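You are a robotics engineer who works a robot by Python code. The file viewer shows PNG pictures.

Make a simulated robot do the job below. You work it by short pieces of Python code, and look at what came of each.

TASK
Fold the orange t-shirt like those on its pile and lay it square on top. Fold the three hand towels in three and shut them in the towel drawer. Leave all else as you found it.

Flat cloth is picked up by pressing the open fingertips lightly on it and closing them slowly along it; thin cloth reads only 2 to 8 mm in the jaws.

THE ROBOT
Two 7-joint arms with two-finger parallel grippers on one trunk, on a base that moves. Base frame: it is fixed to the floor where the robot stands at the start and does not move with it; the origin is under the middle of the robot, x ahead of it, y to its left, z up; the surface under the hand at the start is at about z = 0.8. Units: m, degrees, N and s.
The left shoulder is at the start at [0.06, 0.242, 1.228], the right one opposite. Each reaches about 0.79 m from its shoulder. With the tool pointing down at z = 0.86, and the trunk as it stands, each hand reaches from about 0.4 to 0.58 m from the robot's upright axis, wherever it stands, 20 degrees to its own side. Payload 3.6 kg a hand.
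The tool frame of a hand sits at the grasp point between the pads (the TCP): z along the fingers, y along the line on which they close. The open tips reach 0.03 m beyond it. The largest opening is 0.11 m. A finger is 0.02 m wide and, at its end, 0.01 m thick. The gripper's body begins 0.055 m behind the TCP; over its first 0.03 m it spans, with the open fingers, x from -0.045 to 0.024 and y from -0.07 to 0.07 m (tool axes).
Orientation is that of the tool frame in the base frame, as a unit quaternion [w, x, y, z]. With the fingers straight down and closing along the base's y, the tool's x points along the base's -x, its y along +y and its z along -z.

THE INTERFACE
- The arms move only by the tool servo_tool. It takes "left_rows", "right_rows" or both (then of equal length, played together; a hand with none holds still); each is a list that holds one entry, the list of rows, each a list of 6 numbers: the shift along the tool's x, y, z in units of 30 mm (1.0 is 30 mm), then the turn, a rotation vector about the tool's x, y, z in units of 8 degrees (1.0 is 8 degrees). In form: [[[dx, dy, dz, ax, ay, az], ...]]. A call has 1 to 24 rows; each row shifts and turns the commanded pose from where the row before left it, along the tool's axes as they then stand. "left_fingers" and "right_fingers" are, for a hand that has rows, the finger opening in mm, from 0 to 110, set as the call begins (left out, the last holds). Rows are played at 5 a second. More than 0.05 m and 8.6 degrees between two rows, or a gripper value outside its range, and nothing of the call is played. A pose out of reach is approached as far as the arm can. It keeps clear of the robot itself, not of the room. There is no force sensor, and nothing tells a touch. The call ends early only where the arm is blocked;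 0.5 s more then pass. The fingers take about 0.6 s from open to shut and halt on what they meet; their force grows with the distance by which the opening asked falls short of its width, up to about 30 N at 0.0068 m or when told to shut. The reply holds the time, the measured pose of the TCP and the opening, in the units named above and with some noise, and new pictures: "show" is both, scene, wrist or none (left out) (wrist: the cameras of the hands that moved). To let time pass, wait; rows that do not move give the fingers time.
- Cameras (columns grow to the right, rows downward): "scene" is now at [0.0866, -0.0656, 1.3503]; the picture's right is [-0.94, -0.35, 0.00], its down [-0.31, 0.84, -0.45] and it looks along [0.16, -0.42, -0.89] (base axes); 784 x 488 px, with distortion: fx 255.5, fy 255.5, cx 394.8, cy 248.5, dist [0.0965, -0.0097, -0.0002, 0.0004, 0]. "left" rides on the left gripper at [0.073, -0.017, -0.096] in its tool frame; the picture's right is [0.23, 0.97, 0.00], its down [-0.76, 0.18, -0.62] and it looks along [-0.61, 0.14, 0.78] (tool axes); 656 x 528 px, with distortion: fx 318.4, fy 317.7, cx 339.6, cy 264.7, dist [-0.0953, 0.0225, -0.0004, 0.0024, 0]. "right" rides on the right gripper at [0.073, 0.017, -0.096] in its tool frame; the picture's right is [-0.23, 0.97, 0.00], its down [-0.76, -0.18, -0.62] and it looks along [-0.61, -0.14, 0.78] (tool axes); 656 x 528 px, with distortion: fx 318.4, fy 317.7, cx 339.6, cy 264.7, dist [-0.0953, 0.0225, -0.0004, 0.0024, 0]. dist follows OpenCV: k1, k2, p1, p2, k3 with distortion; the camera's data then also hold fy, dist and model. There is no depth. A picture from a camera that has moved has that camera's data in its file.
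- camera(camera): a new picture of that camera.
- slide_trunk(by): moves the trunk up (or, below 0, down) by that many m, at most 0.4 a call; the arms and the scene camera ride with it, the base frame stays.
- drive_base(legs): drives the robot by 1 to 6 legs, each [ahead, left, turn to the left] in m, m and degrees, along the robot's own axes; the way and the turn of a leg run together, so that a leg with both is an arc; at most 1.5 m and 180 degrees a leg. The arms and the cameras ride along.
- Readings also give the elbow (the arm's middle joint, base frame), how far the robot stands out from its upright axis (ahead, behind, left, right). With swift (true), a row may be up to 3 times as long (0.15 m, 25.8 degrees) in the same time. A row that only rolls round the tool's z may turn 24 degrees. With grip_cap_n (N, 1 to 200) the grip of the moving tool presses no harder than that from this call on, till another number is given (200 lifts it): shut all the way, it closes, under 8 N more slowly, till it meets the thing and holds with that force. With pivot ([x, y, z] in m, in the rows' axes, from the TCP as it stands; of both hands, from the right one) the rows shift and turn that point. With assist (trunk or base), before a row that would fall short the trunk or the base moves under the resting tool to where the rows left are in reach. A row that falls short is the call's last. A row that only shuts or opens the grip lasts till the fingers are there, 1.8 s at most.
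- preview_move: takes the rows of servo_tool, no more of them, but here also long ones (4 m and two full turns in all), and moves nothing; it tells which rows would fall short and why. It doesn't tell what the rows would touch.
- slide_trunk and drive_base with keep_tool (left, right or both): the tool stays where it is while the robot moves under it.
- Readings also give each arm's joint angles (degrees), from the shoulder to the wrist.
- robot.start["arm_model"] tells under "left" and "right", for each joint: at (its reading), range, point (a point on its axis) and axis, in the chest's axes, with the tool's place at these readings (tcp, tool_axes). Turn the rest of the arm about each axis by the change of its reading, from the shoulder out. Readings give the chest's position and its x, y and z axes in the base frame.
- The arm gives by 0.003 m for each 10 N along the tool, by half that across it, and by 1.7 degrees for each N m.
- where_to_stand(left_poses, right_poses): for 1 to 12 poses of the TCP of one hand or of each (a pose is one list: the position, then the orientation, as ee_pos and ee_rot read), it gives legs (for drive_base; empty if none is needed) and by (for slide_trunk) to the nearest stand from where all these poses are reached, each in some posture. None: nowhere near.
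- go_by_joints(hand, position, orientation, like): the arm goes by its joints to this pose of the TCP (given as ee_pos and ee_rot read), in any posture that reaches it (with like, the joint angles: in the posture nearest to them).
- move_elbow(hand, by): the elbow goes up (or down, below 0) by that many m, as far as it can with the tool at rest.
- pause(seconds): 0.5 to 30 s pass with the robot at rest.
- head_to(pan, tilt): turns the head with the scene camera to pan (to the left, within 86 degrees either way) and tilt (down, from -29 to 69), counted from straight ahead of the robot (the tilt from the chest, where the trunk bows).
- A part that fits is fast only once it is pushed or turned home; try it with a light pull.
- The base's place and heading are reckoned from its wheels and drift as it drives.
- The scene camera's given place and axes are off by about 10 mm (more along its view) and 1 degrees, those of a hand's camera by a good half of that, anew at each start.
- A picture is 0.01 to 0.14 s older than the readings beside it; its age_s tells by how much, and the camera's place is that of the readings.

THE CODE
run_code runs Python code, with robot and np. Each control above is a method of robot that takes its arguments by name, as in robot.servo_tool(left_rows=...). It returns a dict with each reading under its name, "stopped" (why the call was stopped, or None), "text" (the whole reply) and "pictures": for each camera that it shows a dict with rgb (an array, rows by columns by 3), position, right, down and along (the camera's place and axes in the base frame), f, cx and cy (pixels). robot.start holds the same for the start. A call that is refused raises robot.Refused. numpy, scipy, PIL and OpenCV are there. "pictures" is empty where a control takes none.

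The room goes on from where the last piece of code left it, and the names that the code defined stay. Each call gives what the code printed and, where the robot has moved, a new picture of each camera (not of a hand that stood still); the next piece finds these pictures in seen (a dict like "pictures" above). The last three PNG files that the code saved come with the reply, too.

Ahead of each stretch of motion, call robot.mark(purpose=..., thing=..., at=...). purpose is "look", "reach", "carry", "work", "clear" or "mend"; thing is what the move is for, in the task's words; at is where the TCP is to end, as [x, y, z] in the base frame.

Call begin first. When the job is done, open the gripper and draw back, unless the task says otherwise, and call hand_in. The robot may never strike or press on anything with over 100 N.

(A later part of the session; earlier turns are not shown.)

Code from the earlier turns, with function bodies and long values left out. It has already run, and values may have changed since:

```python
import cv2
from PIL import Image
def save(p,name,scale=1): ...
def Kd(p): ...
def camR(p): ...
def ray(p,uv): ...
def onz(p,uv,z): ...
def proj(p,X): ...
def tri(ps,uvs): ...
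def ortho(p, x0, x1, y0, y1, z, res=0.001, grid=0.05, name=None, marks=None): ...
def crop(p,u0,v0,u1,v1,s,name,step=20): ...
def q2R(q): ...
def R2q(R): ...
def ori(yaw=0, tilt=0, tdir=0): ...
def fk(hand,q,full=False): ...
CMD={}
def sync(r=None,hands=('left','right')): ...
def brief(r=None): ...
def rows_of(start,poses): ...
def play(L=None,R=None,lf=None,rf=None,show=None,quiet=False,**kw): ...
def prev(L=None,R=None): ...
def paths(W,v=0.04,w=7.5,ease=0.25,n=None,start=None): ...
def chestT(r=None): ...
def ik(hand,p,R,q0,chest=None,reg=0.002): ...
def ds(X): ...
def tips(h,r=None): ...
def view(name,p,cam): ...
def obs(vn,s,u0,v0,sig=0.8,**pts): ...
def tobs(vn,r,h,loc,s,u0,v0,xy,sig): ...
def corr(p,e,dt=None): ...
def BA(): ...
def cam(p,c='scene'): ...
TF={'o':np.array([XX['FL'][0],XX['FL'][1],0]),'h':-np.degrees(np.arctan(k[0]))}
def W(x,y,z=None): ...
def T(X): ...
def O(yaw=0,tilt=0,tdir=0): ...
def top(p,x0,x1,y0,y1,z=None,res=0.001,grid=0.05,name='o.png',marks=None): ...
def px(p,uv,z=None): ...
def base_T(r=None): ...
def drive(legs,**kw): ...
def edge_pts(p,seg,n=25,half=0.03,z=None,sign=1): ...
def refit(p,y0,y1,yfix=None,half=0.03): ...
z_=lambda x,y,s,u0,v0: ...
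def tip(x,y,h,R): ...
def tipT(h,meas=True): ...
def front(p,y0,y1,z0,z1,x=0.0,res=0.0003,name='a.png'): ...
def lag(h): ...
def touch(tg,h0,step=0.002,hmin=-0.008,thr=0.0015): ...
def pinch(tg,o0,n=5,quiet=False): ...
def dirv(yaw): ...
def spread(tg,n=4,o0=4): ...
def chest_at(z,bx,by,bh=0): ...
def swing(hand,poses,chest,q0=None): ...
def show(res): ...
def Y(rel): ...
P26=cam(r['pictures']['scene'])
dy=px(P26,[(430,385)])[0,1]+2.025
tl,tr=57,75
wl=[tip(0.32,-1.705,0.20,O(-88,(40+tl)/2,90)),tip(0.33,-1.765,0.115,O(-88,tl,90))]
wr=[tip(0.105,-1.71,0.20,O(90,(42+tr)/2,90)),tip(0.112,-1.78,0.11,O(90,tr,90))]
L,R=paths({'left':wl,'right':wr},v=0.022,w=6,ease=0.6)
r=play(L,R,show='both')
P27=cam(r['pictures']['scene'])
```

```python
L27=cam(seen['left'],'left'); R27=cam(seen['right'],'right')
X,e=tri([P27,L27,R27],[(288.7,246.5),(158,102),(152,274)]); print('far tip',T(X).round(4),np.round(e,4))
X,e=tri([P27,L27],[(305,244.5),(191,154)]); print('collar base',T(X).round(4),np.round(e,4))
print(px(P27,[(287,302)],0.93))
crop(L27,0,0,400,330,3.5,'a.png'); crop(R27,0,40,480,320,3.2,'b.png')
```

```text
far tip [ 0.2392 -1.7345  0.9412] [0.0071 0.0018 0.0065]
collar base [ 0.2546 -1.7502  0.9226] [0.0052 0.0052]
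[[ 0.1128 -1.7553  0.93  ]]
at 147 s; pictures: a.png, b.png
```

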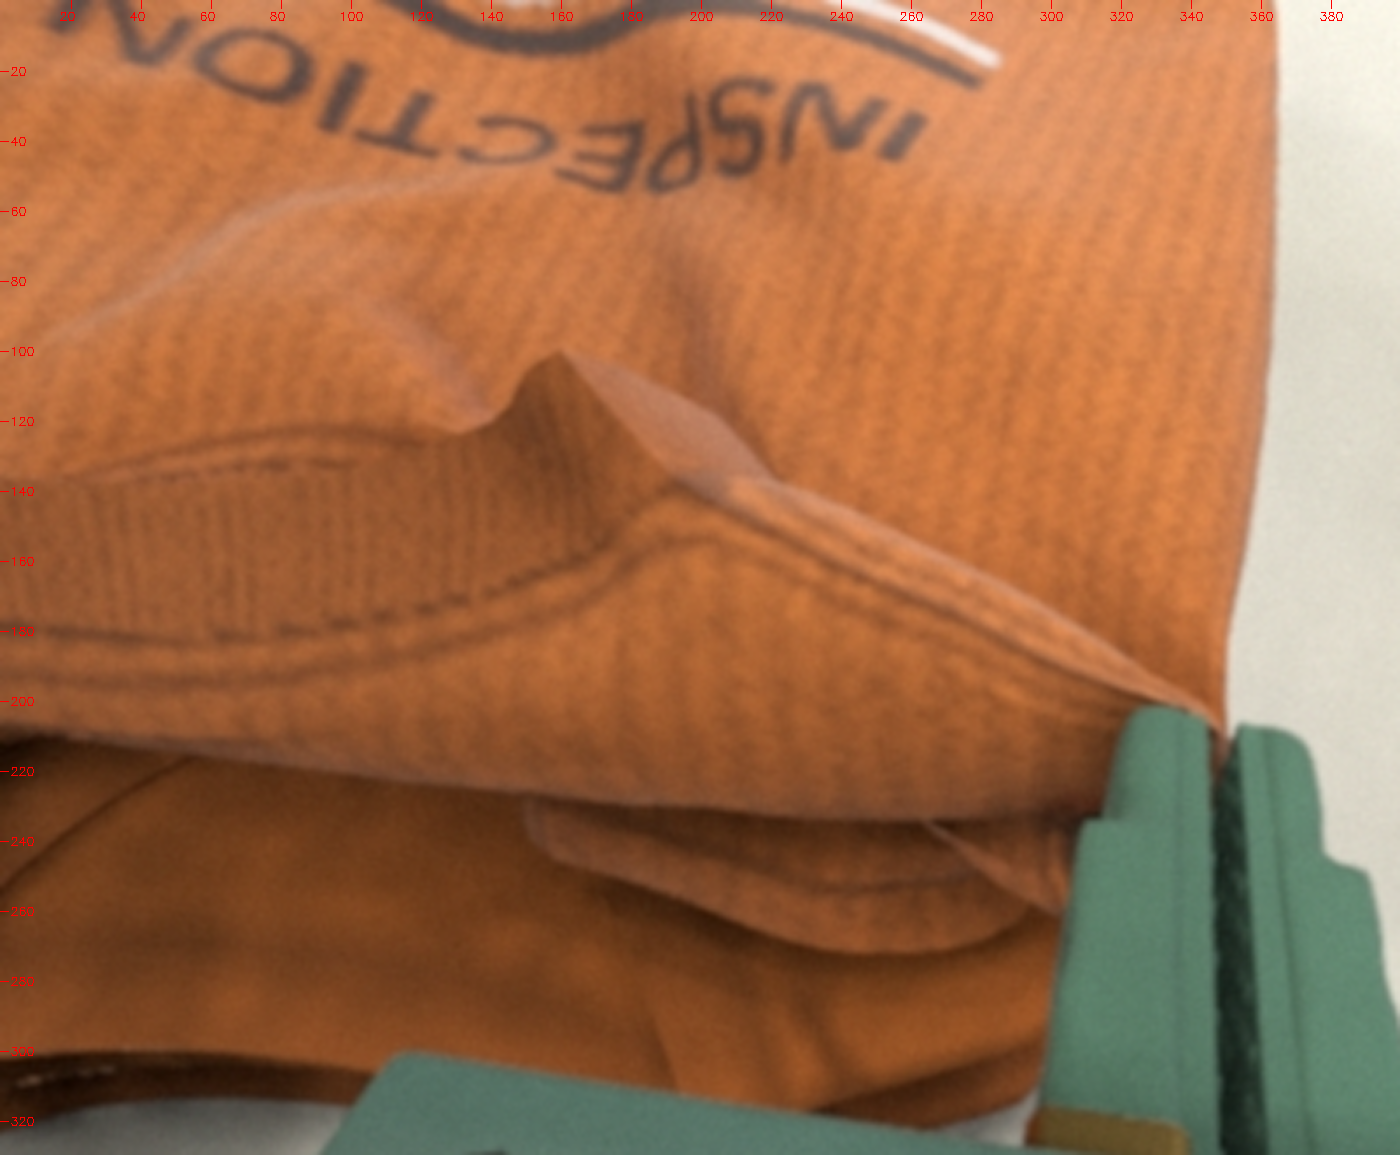

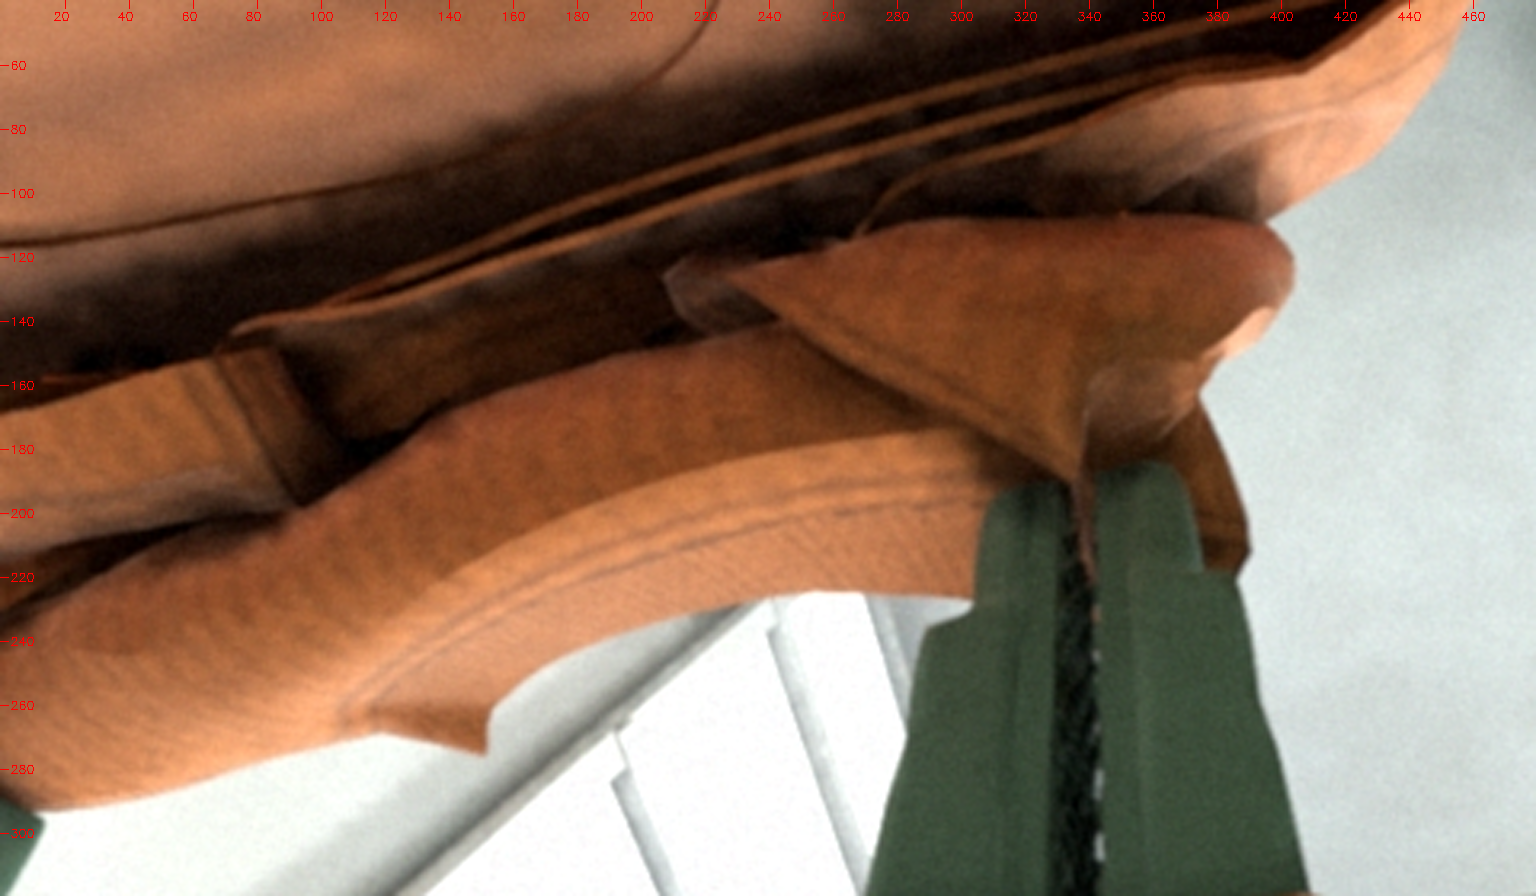

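```python
L,R=paths({'left':[tip(0.322,-1.782,0.105,O(-88,55,90))],'right':[tip(0.093,-1.802,0.098,O(90,77,90))]},v=0.012,ease=0.7)
pv=prev(L,R)
if 'every row' in pv['text']:
    r=play(L,R,show='both'); P28=cam(r['pictures']['scene'])
    crop(P28,100,200,400,390,5,'a.png',10)
```

```text
PREVIEW: every row is in reach
t=149.2 stopped=None
 left p=[0.1867, -1.7268, 0.9305] err_mm=[0.3, 0.1, 0.1] ang=0.3 open=0.0025 q=[81.3, -11.6, -113.8, 32.3, 114.7, -137.6, 11.4] elbow=[-0.0101, -1.654, 1.149]
 right p=[-0.0391, -1.6835, 0.9144] err_mm=[0.6, -0.3, -0.1] ang=0.3 open=0.0027 q=[26.0, 18.6, -60.6, 102.1, 92.8, -39.1, -48.0] elbow=[-0.3099, -2.0529, 0.956]
 base=[-0.3862, -1.6984, -16.9] chest=[-0.3479, -1.71, 1.239] out=[0.61, 0.3, 0.3, 0.38]
at 149 s; pictures: scene, right, left, a.png
```

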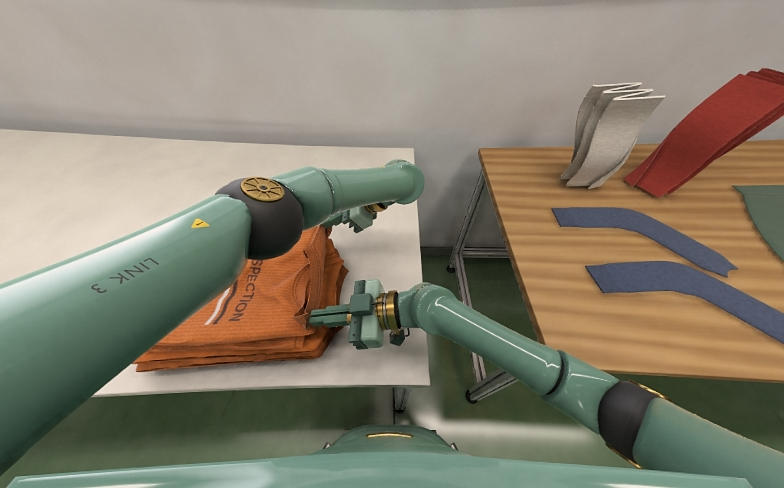

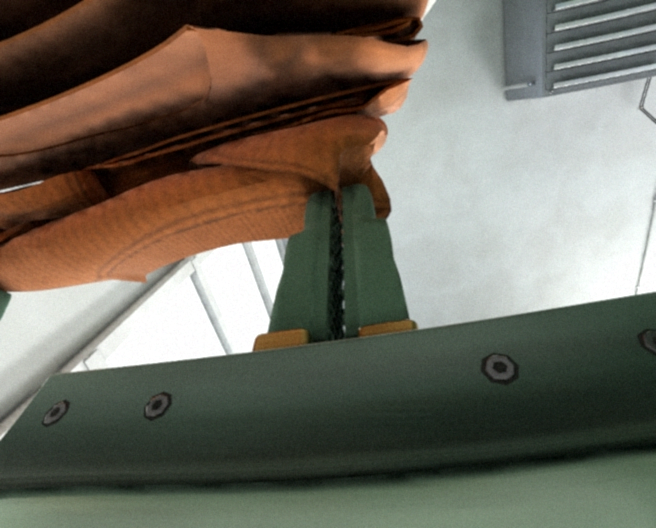

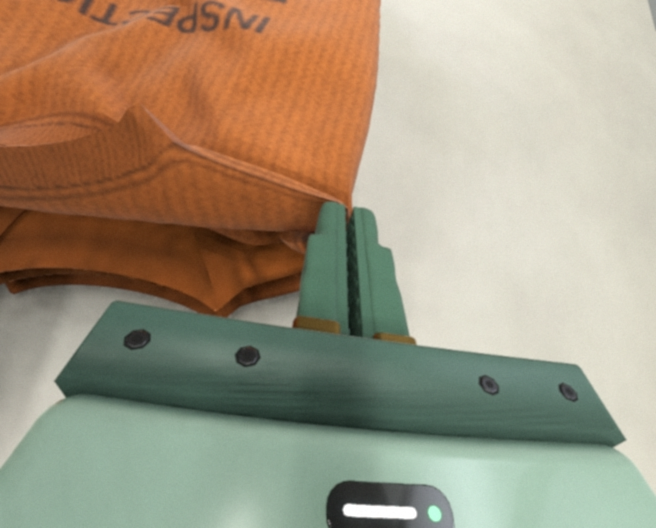

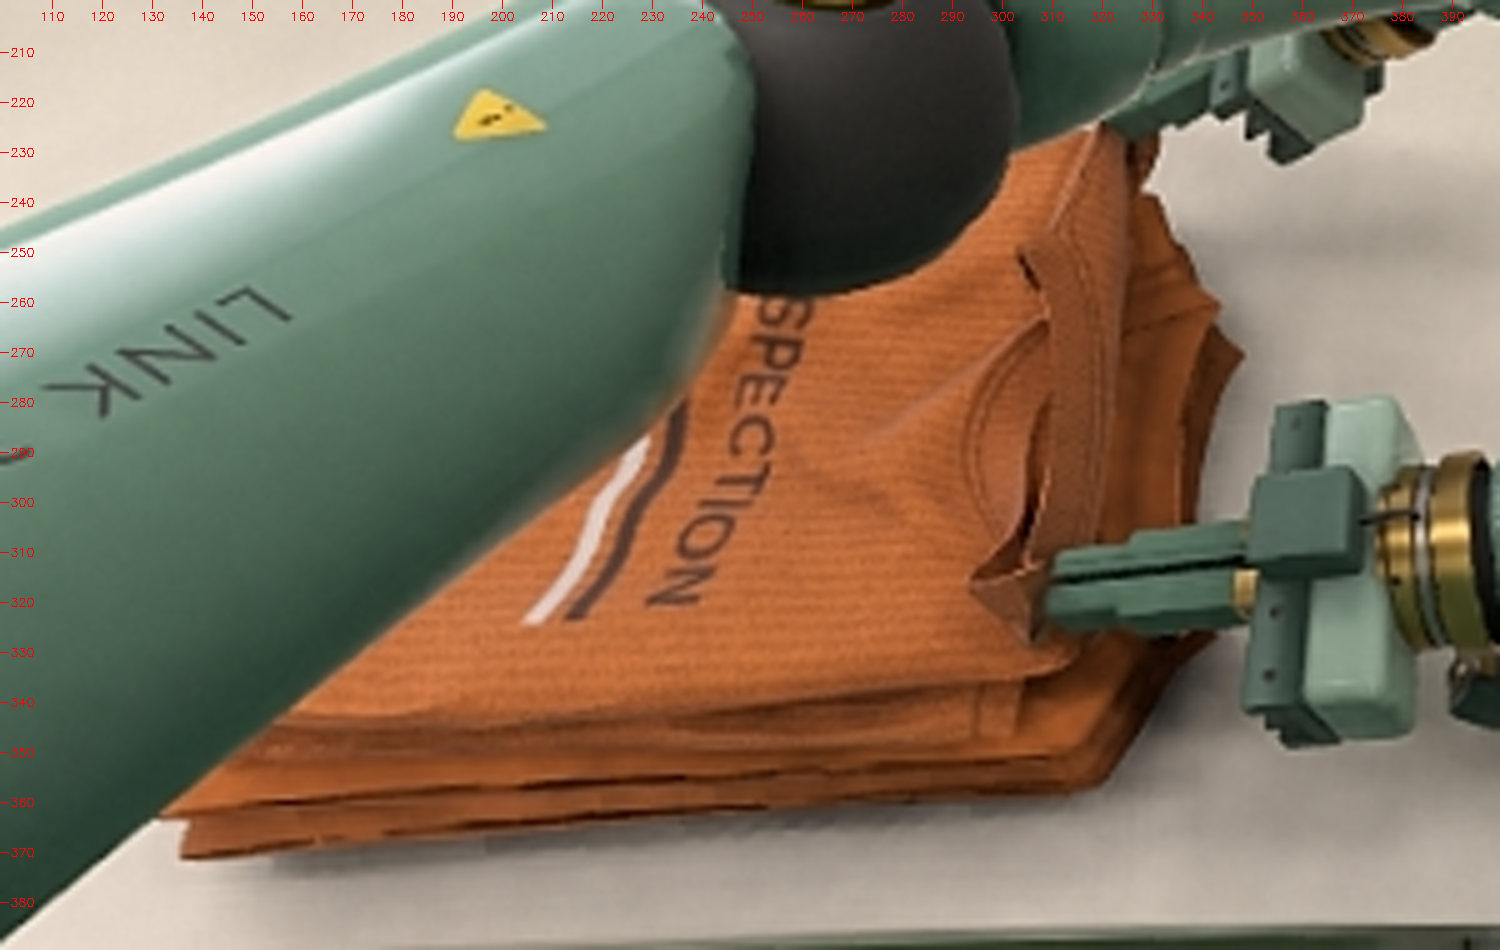

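```python
robot.mark(purpose="clear",thing="orange t-shirt",at=tip(0.12,-2.0,0.17,O(60,35,90))[0].tolist())
r=play([CMD['left']],[CMD['right']],lf=20,rf=20,quiet=True)
L,R=paths({'left':[tip(0.325,-1.812,0.125,O(-88,45,90)),tip(0.30,-1.77,0.20,O(-88,20,90)),tip(0.20,-1.64,0.19,O(-88,-8,90))],
           'right':[tip(0.093,-1.84,0.108,O(90,74,90)),tip(0.10,-1.93,0.16,O(80,55,90)),tip(0.13,-2.08,0.19,O(60,25,90))]},v=0.035,w=7.5,ease=0.4)
pv=prev(L,R)
if 'every row' in pv['text']:
    r=play(L,R,show='both'); P29=cam(r['pictures']['scene'])
    crop(P29,100,200,400,390,5,'a.png',10)
```

```text
PREVIEW: every row is in reach
t=153.3 stopped=None
 left p=[0.12, -1.5275, 1.0217] err_mm=[0.0, 0.3, 0.6] ang=0.4 open=0.0205 q=[81.6, 66.8, -77.4, 111.5, 122.3, -103.3, -11.8] elbow=[-0.039, -1.264, 1.2058]
 right p=[-0.0807, -1.9452, 1.0201] err_mm=[0.4, -1.2, -0.7] ang=0.2 open=0.0197 q=[66.2, 55.5, -65.3, 129.9, 112.7, -91.2, 36.7] elbow=[-0.3, -2.231, 1.1488]
 base=[-0.3863, -1.6984, -16.9] chest=[-0.3481, -1.7102, 1.2391] out=[0.49, 0.3, 0.59, 0.55]
at 153 s; pictures: scene, right, left, a.png
```

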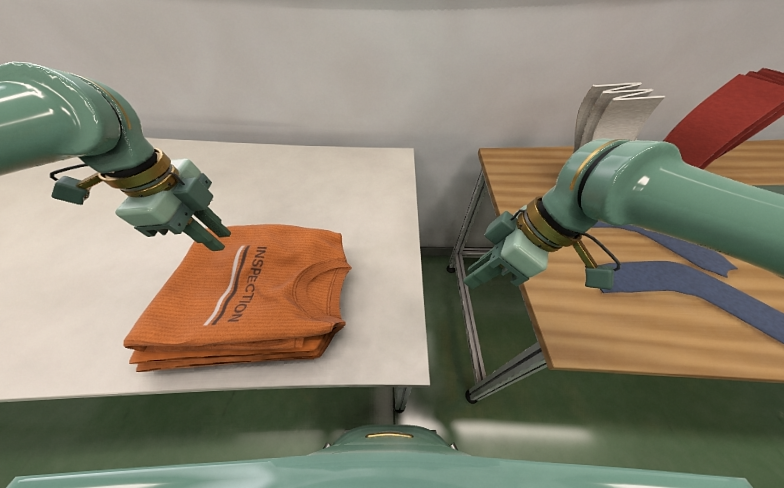

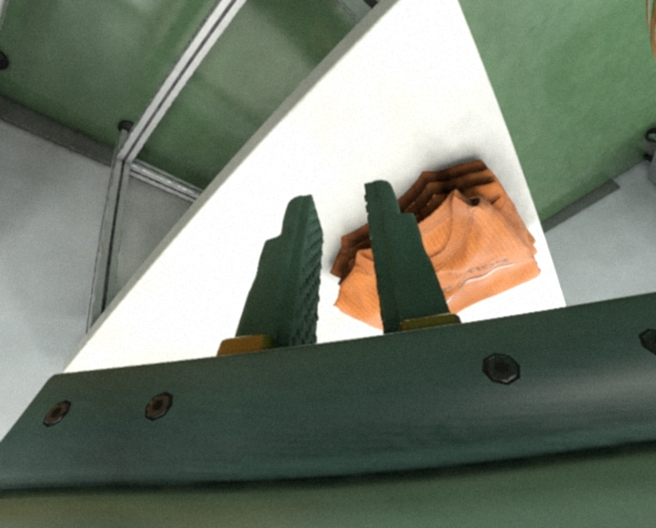

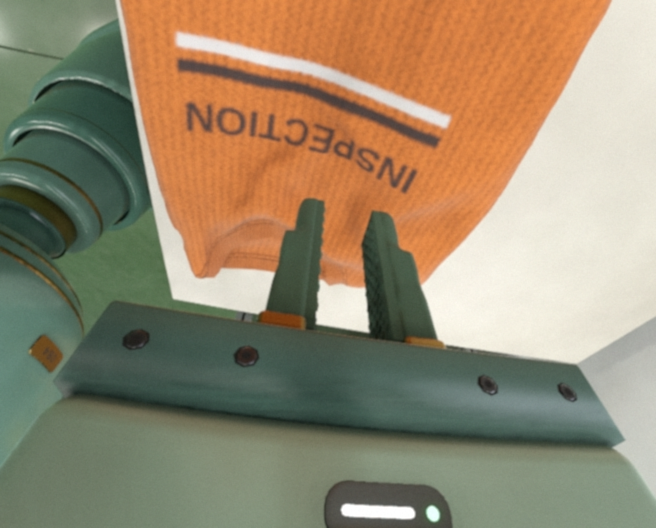

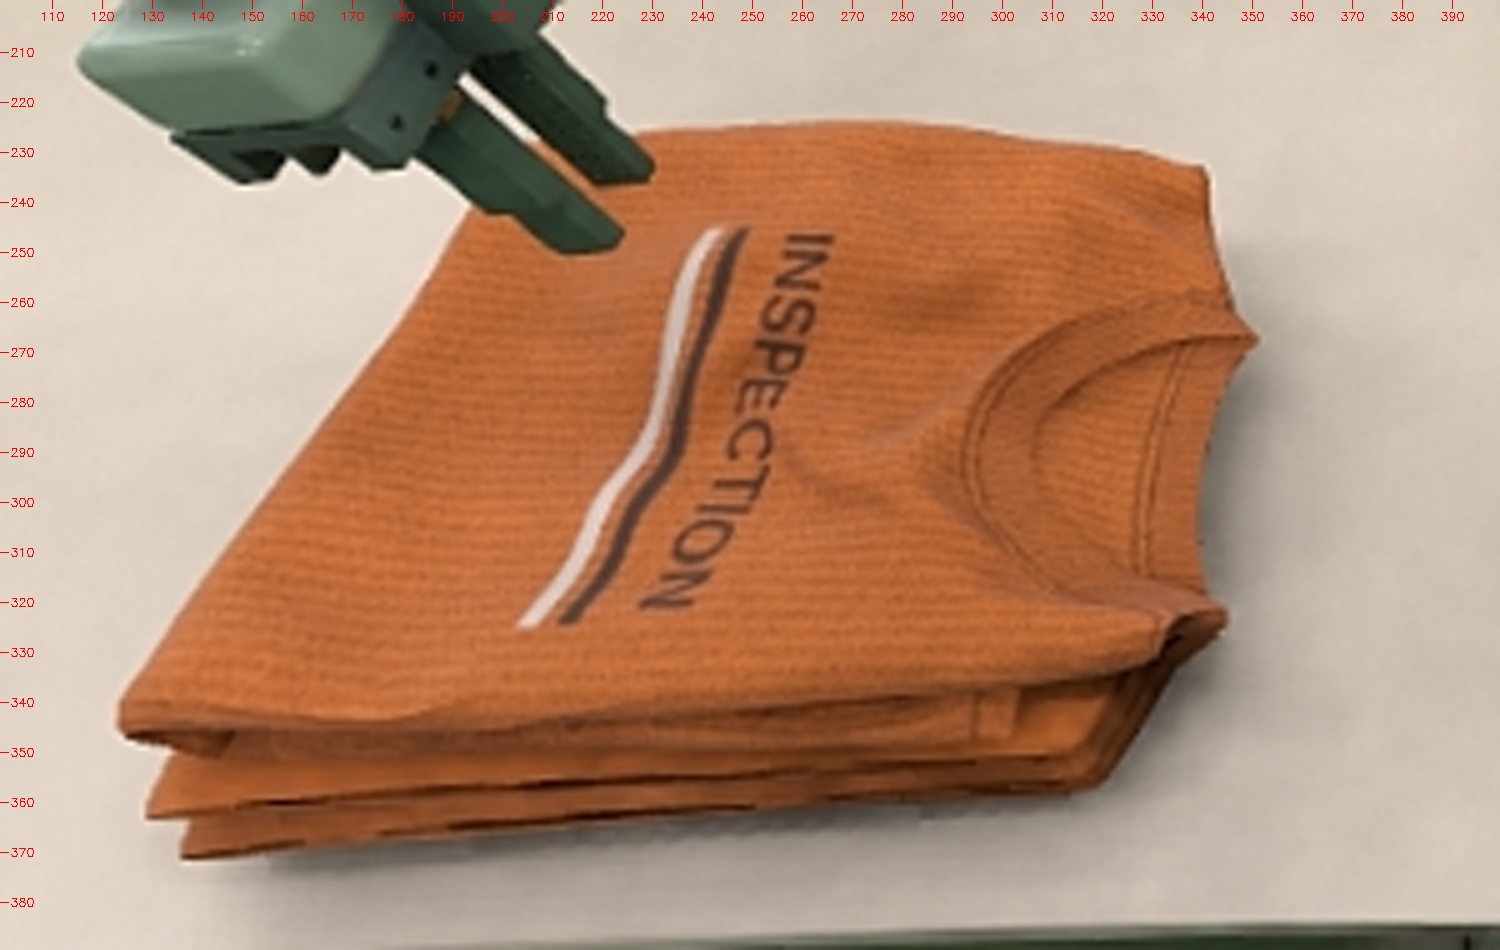

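```python
L29=cam(seen['left'],'left'); R29=cam(seen['right'],'right')
for n,ps,uv in [('stripe near',[P29,L29],[(203.5,324.7),(176,39)]),('stripe far',[P29,L29],[(242.5,245),(449,121)]),('collar near',[P29,L29],[(344.7,323),(197,277)]),('fold near',[P29,R29],[(123,343),(540,271)]),('far right',[P29,R29],[(340,232.5),(335,305)])]:
    X,e=tri(ps,uv); print(n,T(X).round(4),np.round(e,4))
im=top(P29,-0.03,0.42,-1.92,-1.40,z=0.888,res=0.0005,grid=0.05,name=None)
pile=[(0.036,-1.483),(0.313,-1.468),(0.346,-1.796),(0.268,-1.829),(0.1175,-1.8385),(0.058,-1.815)]
cv2.polylines(im,[np.array([[(-1.40-y)/0.0005,(0.42-x)/0.0005] for x,y in pile]).astype(np.int32)],True,(0,0,255),2); Image.fromarray(im).save('o.png')
```

```text
stripe near [ 0.0874 -1.6059  0.8944] [0.0012 0.0012]
stripe far [ 0.2635 -1.6102  0.8996] [0.0021 0.0021]
collar near [ 0.0868 -1.853   0.8773] [0.006 0.006]
fold near [ 0.0589 -1.4866  0.8864] [0.0022 0.0022]
far right [ 0.3186 -1.8168  0.8837] [0.0014 0.0014]
at 153 s; pictures: o.png
```

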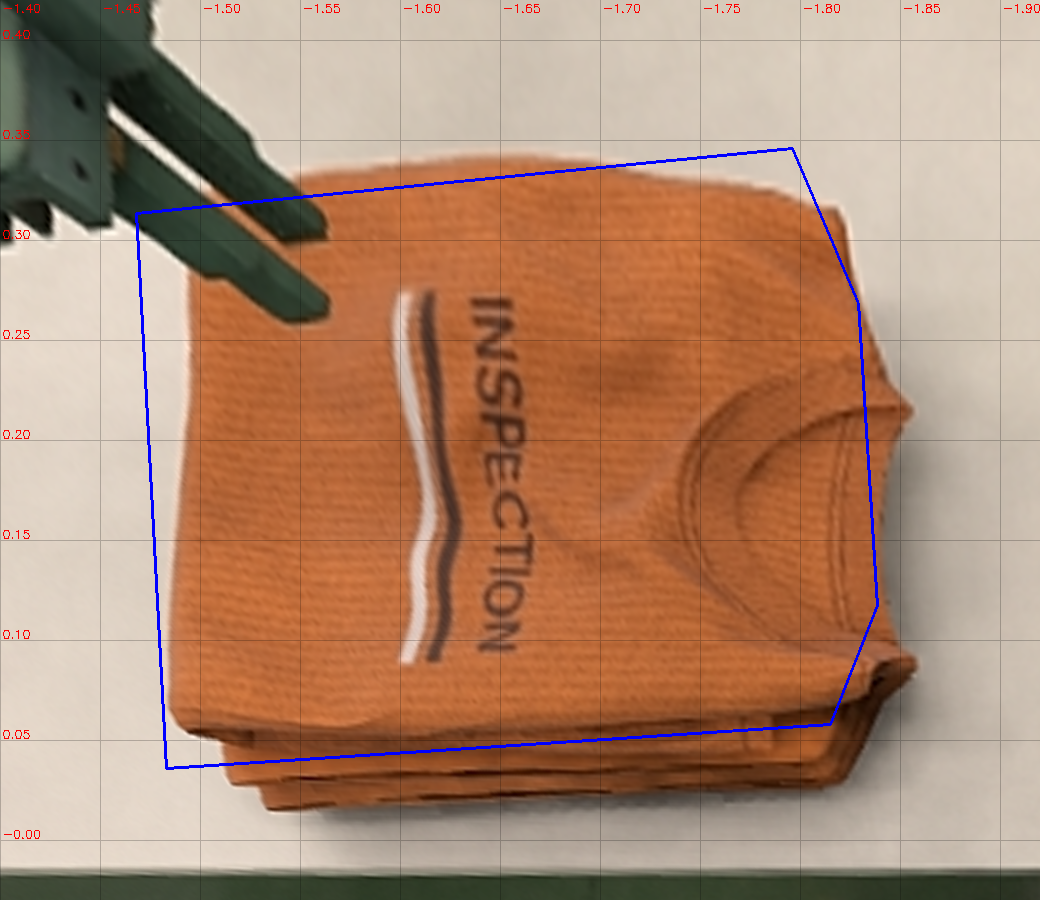

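```python
robot.mark(purpose="reach",thing="hand towels",at=W(0.2,-0.45,1.0).tolist())
bx,by,bh=base_T()
r=drive([[-0.015,1.36,-bh]])
P30=cam(r['pictures']['scene'])
refit(P30,-0.05,-1.3,half=0.04)
save(P30,'a.png',2)
```

```text
t=161.5 stopped=None
 left p=[0.4739, -0.2359, 1.0222] err_mm=[0.0, 0.0, 0.0] ang=0.0 open=0.0205 q=[81.7, 66.6, -77.5, 111.4, 122.4, -103.5, -11.7] elbow=[0.3078, 0.0229, 1.2059]
 right p=[0.2869, -0.6592, 1.0208] err_mm=[0.0, 0.0, 0.0] ang=0.0 open=0.0197 q=[66.4, 55.4, -65.3, 129.8, 112.9, -91.4, 36.7] elbow=[0.077, -0.9509, 1.1499]
 base=[-0.0259, -0.4248, -15.2] chest=[0.0118, -0.4331, 1.2391] out=[0.49, 0.3, 0.58, 0.55]
base in table frame [-0.2633 -0.6243  1.8769]
edge n 38 x at mid 0.0007 angle -0.40 rms 0.0005
base in table frame [-0.2636 -0.6224  1.4743]
at 162 s; pictures: scene, right, left, a.png
```

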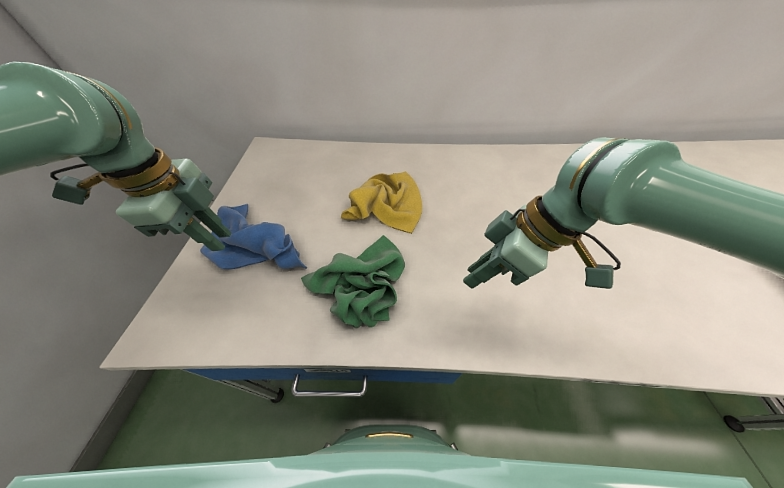

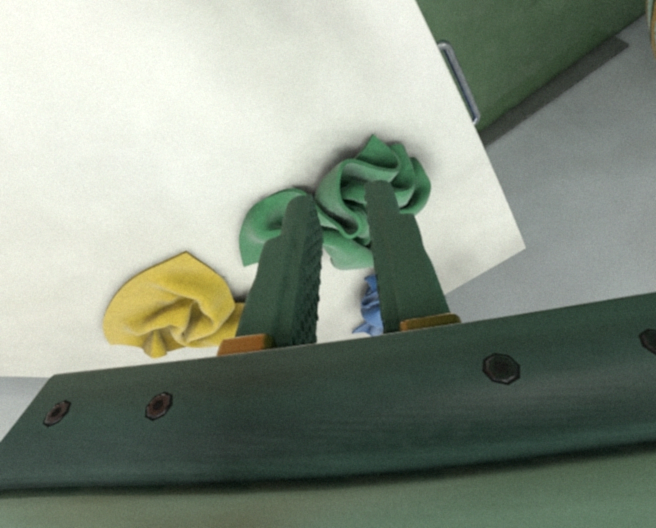

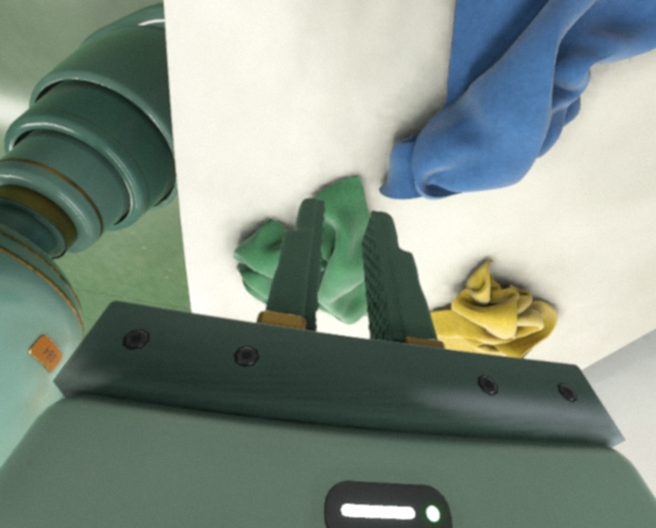

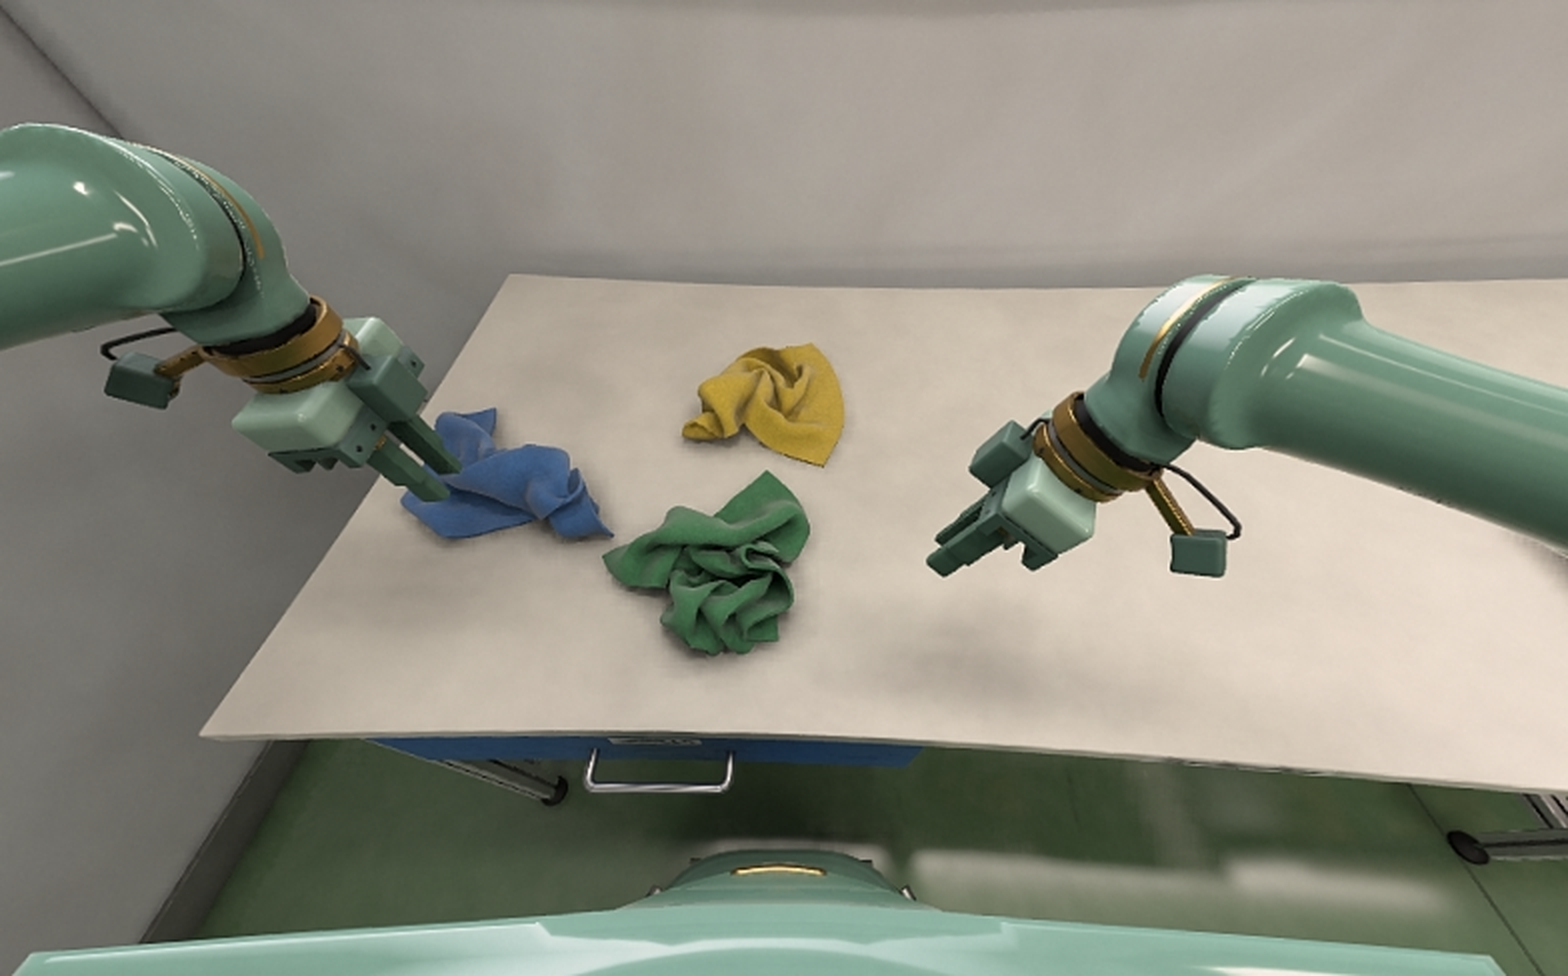

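```python
dy=px(P30,[(100,367.3)])[0,1]; TF['o']=W(0,dy,0); print(dy,base_T(),px(P30,[(254.5,137)]))
L30=cam(seen['left'],'left'); R30=cam(seen['right'],'right')
# several frames averaged for less grain
def avg(c,n=6):
    ps=[robot.camera(camera=c)['pictures'][c] for _ in range(n)]
    p=dict(ps[-1]); p['rgb']=np.mean([q['rgb'] for q in ps],0).round().astype(np.uint8); return cam(p,c)
P30=avg('scene')
crop(P30,290,225,420,335,10,'a.png',10); crop(P30,330,160,435,245,12,'b.png',10)
top(P30,-0.1,0.75,-0.8,0.05,z=0.806,res=0.0007,grid=0.05)
```

```text
-0.0581 (np.float64(-0.26363166415852707), np.float64(-0.564299574514913), np.float64(1.4743334697645416)) [[0.8214 0.0025 0.8   ]]
at 162 s; pictures: a.png, b.png, o.png
```

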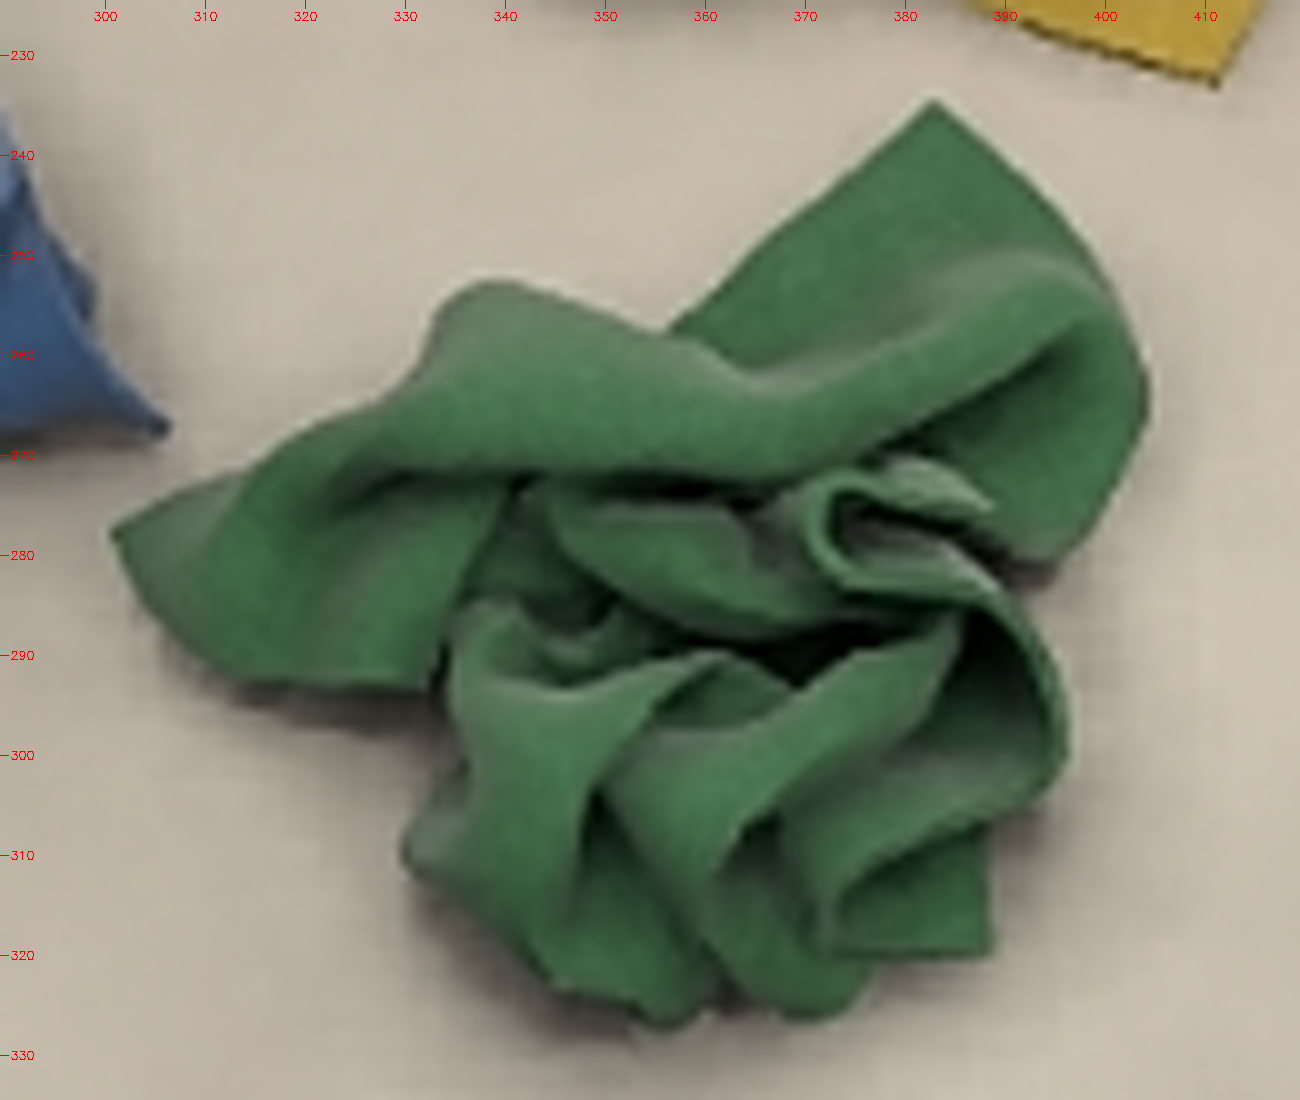

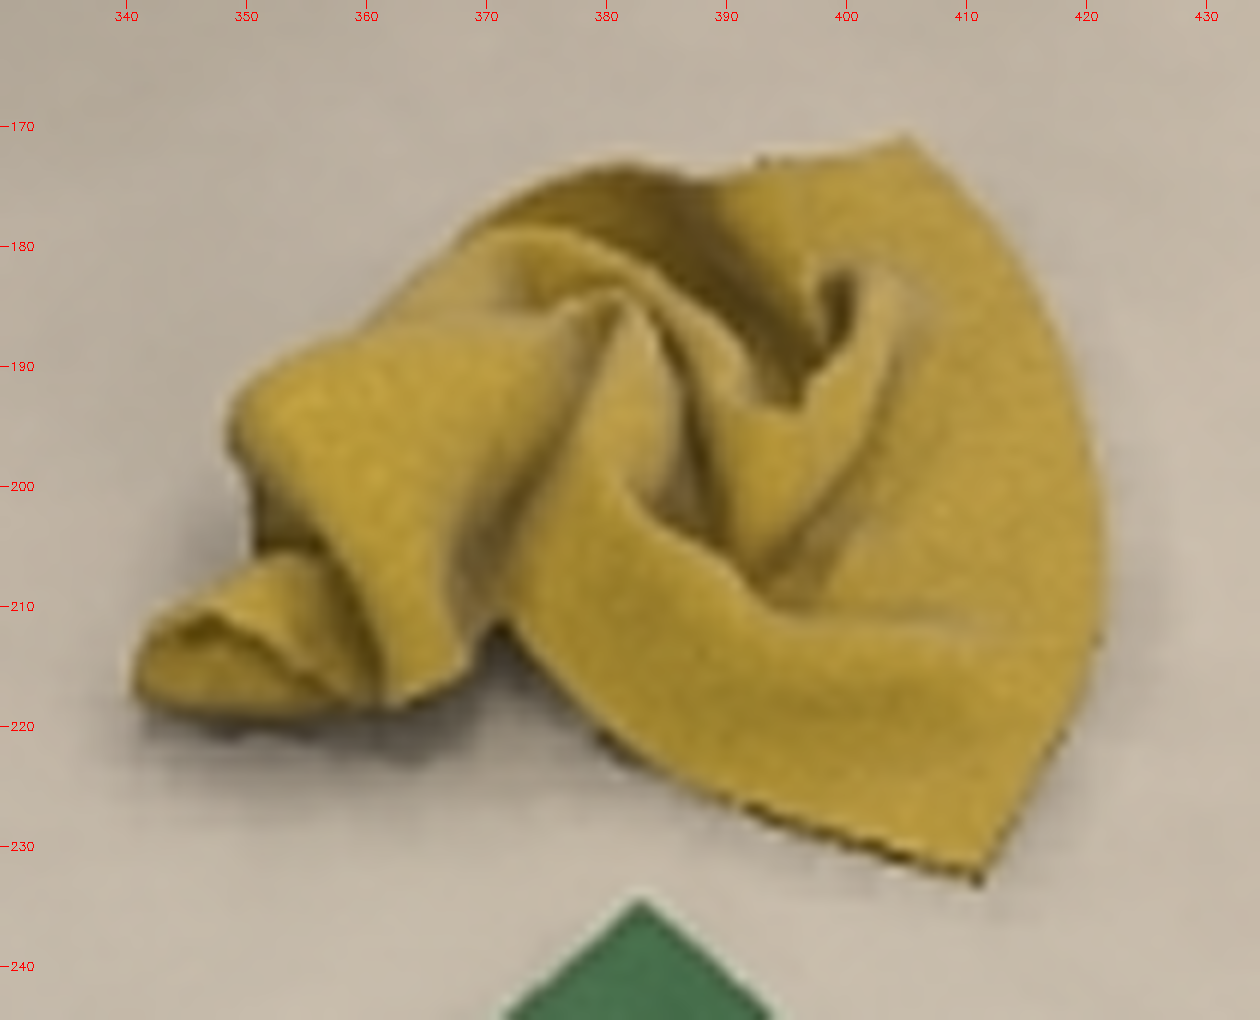

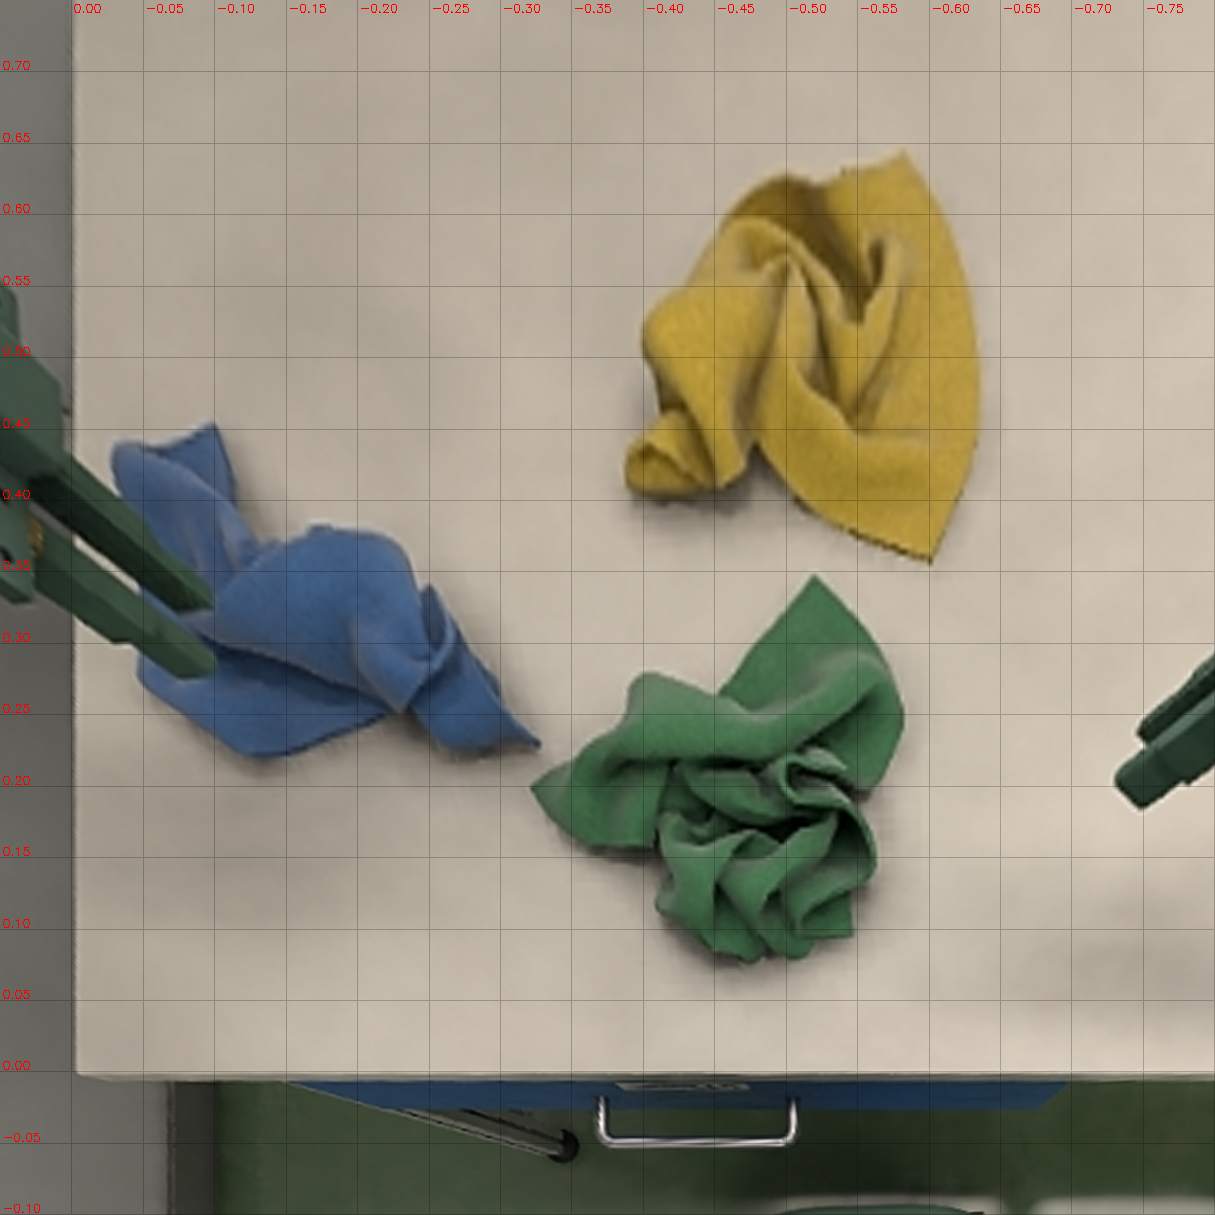

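```python
A=px(P30,[(300.2,277.6)],0.803)[0]; B=px(P30,[(383,234.3)],0.803)[0]; print(A,B)
print(px(P30,[(313,271.5),(311,291.5),(366,249),(396,247)],0.806))
robot.mark(purpose="reach",thing="green hand towel",at=W(0.325,-0.51,0.835).tolist())
bx,by,bh=base_T()
r=drive([[0.028,0.132,-bh]])
P31=cam(r['pictures']['scene']); refit(P31,-0.05,-1.2)
top(P31,-0.1,0.75,-0.8,0.1,z=0.80,res=0.0007,grid=0.05)
```

```text
[ 0.2007 -0.3187  0.803 ] [ 0.3514 -0.5196  0.803 ]
[[ 0.2177 -0.3474  0.806 ]
 [ 0.1612 -0.3553  0.806 ]
 [ 0.2943 -0.4758  0.806 ]
 [ 0.3043 -0.5586  0.806 ]]
t=163.2 stopped=None
 left p=[0.5416, -0.1289, 1.0213] err_mm=[0.0, 0.0, 0.0] ang=0.0 open=0.0205 q=[81.7, 66.6, -77.5, 111.4, 122.4, -103.5, -11.7] elbow=[0.3809, 0.1322, 1.2059]
 right p=[0.3438, -0.5473, 1.0211] err_mm=[0.0, 0.0, 0.0] ang=0.0 open=0.0197 q=[66.4, 55.4, -65.3, 129.8, 112.8, -91.3, 36.7] elbow=[0.1259, -0.8349, 1.149]
 base=[0.038, -0.307, -16.6] chest=[0.0749, -0.3138, 1.2388] out=[0.49, 0.32, 0.59, 0.55]
base in table frame [-0.2362 -0.4331  0.0743]
edge n 36 x at mid -0.0014 angle -0.04 rms 0.0003
base in table frame [-0.2347 -0.433   0.0361]
at 163 s; pictures: scene, right, left, o.png
```

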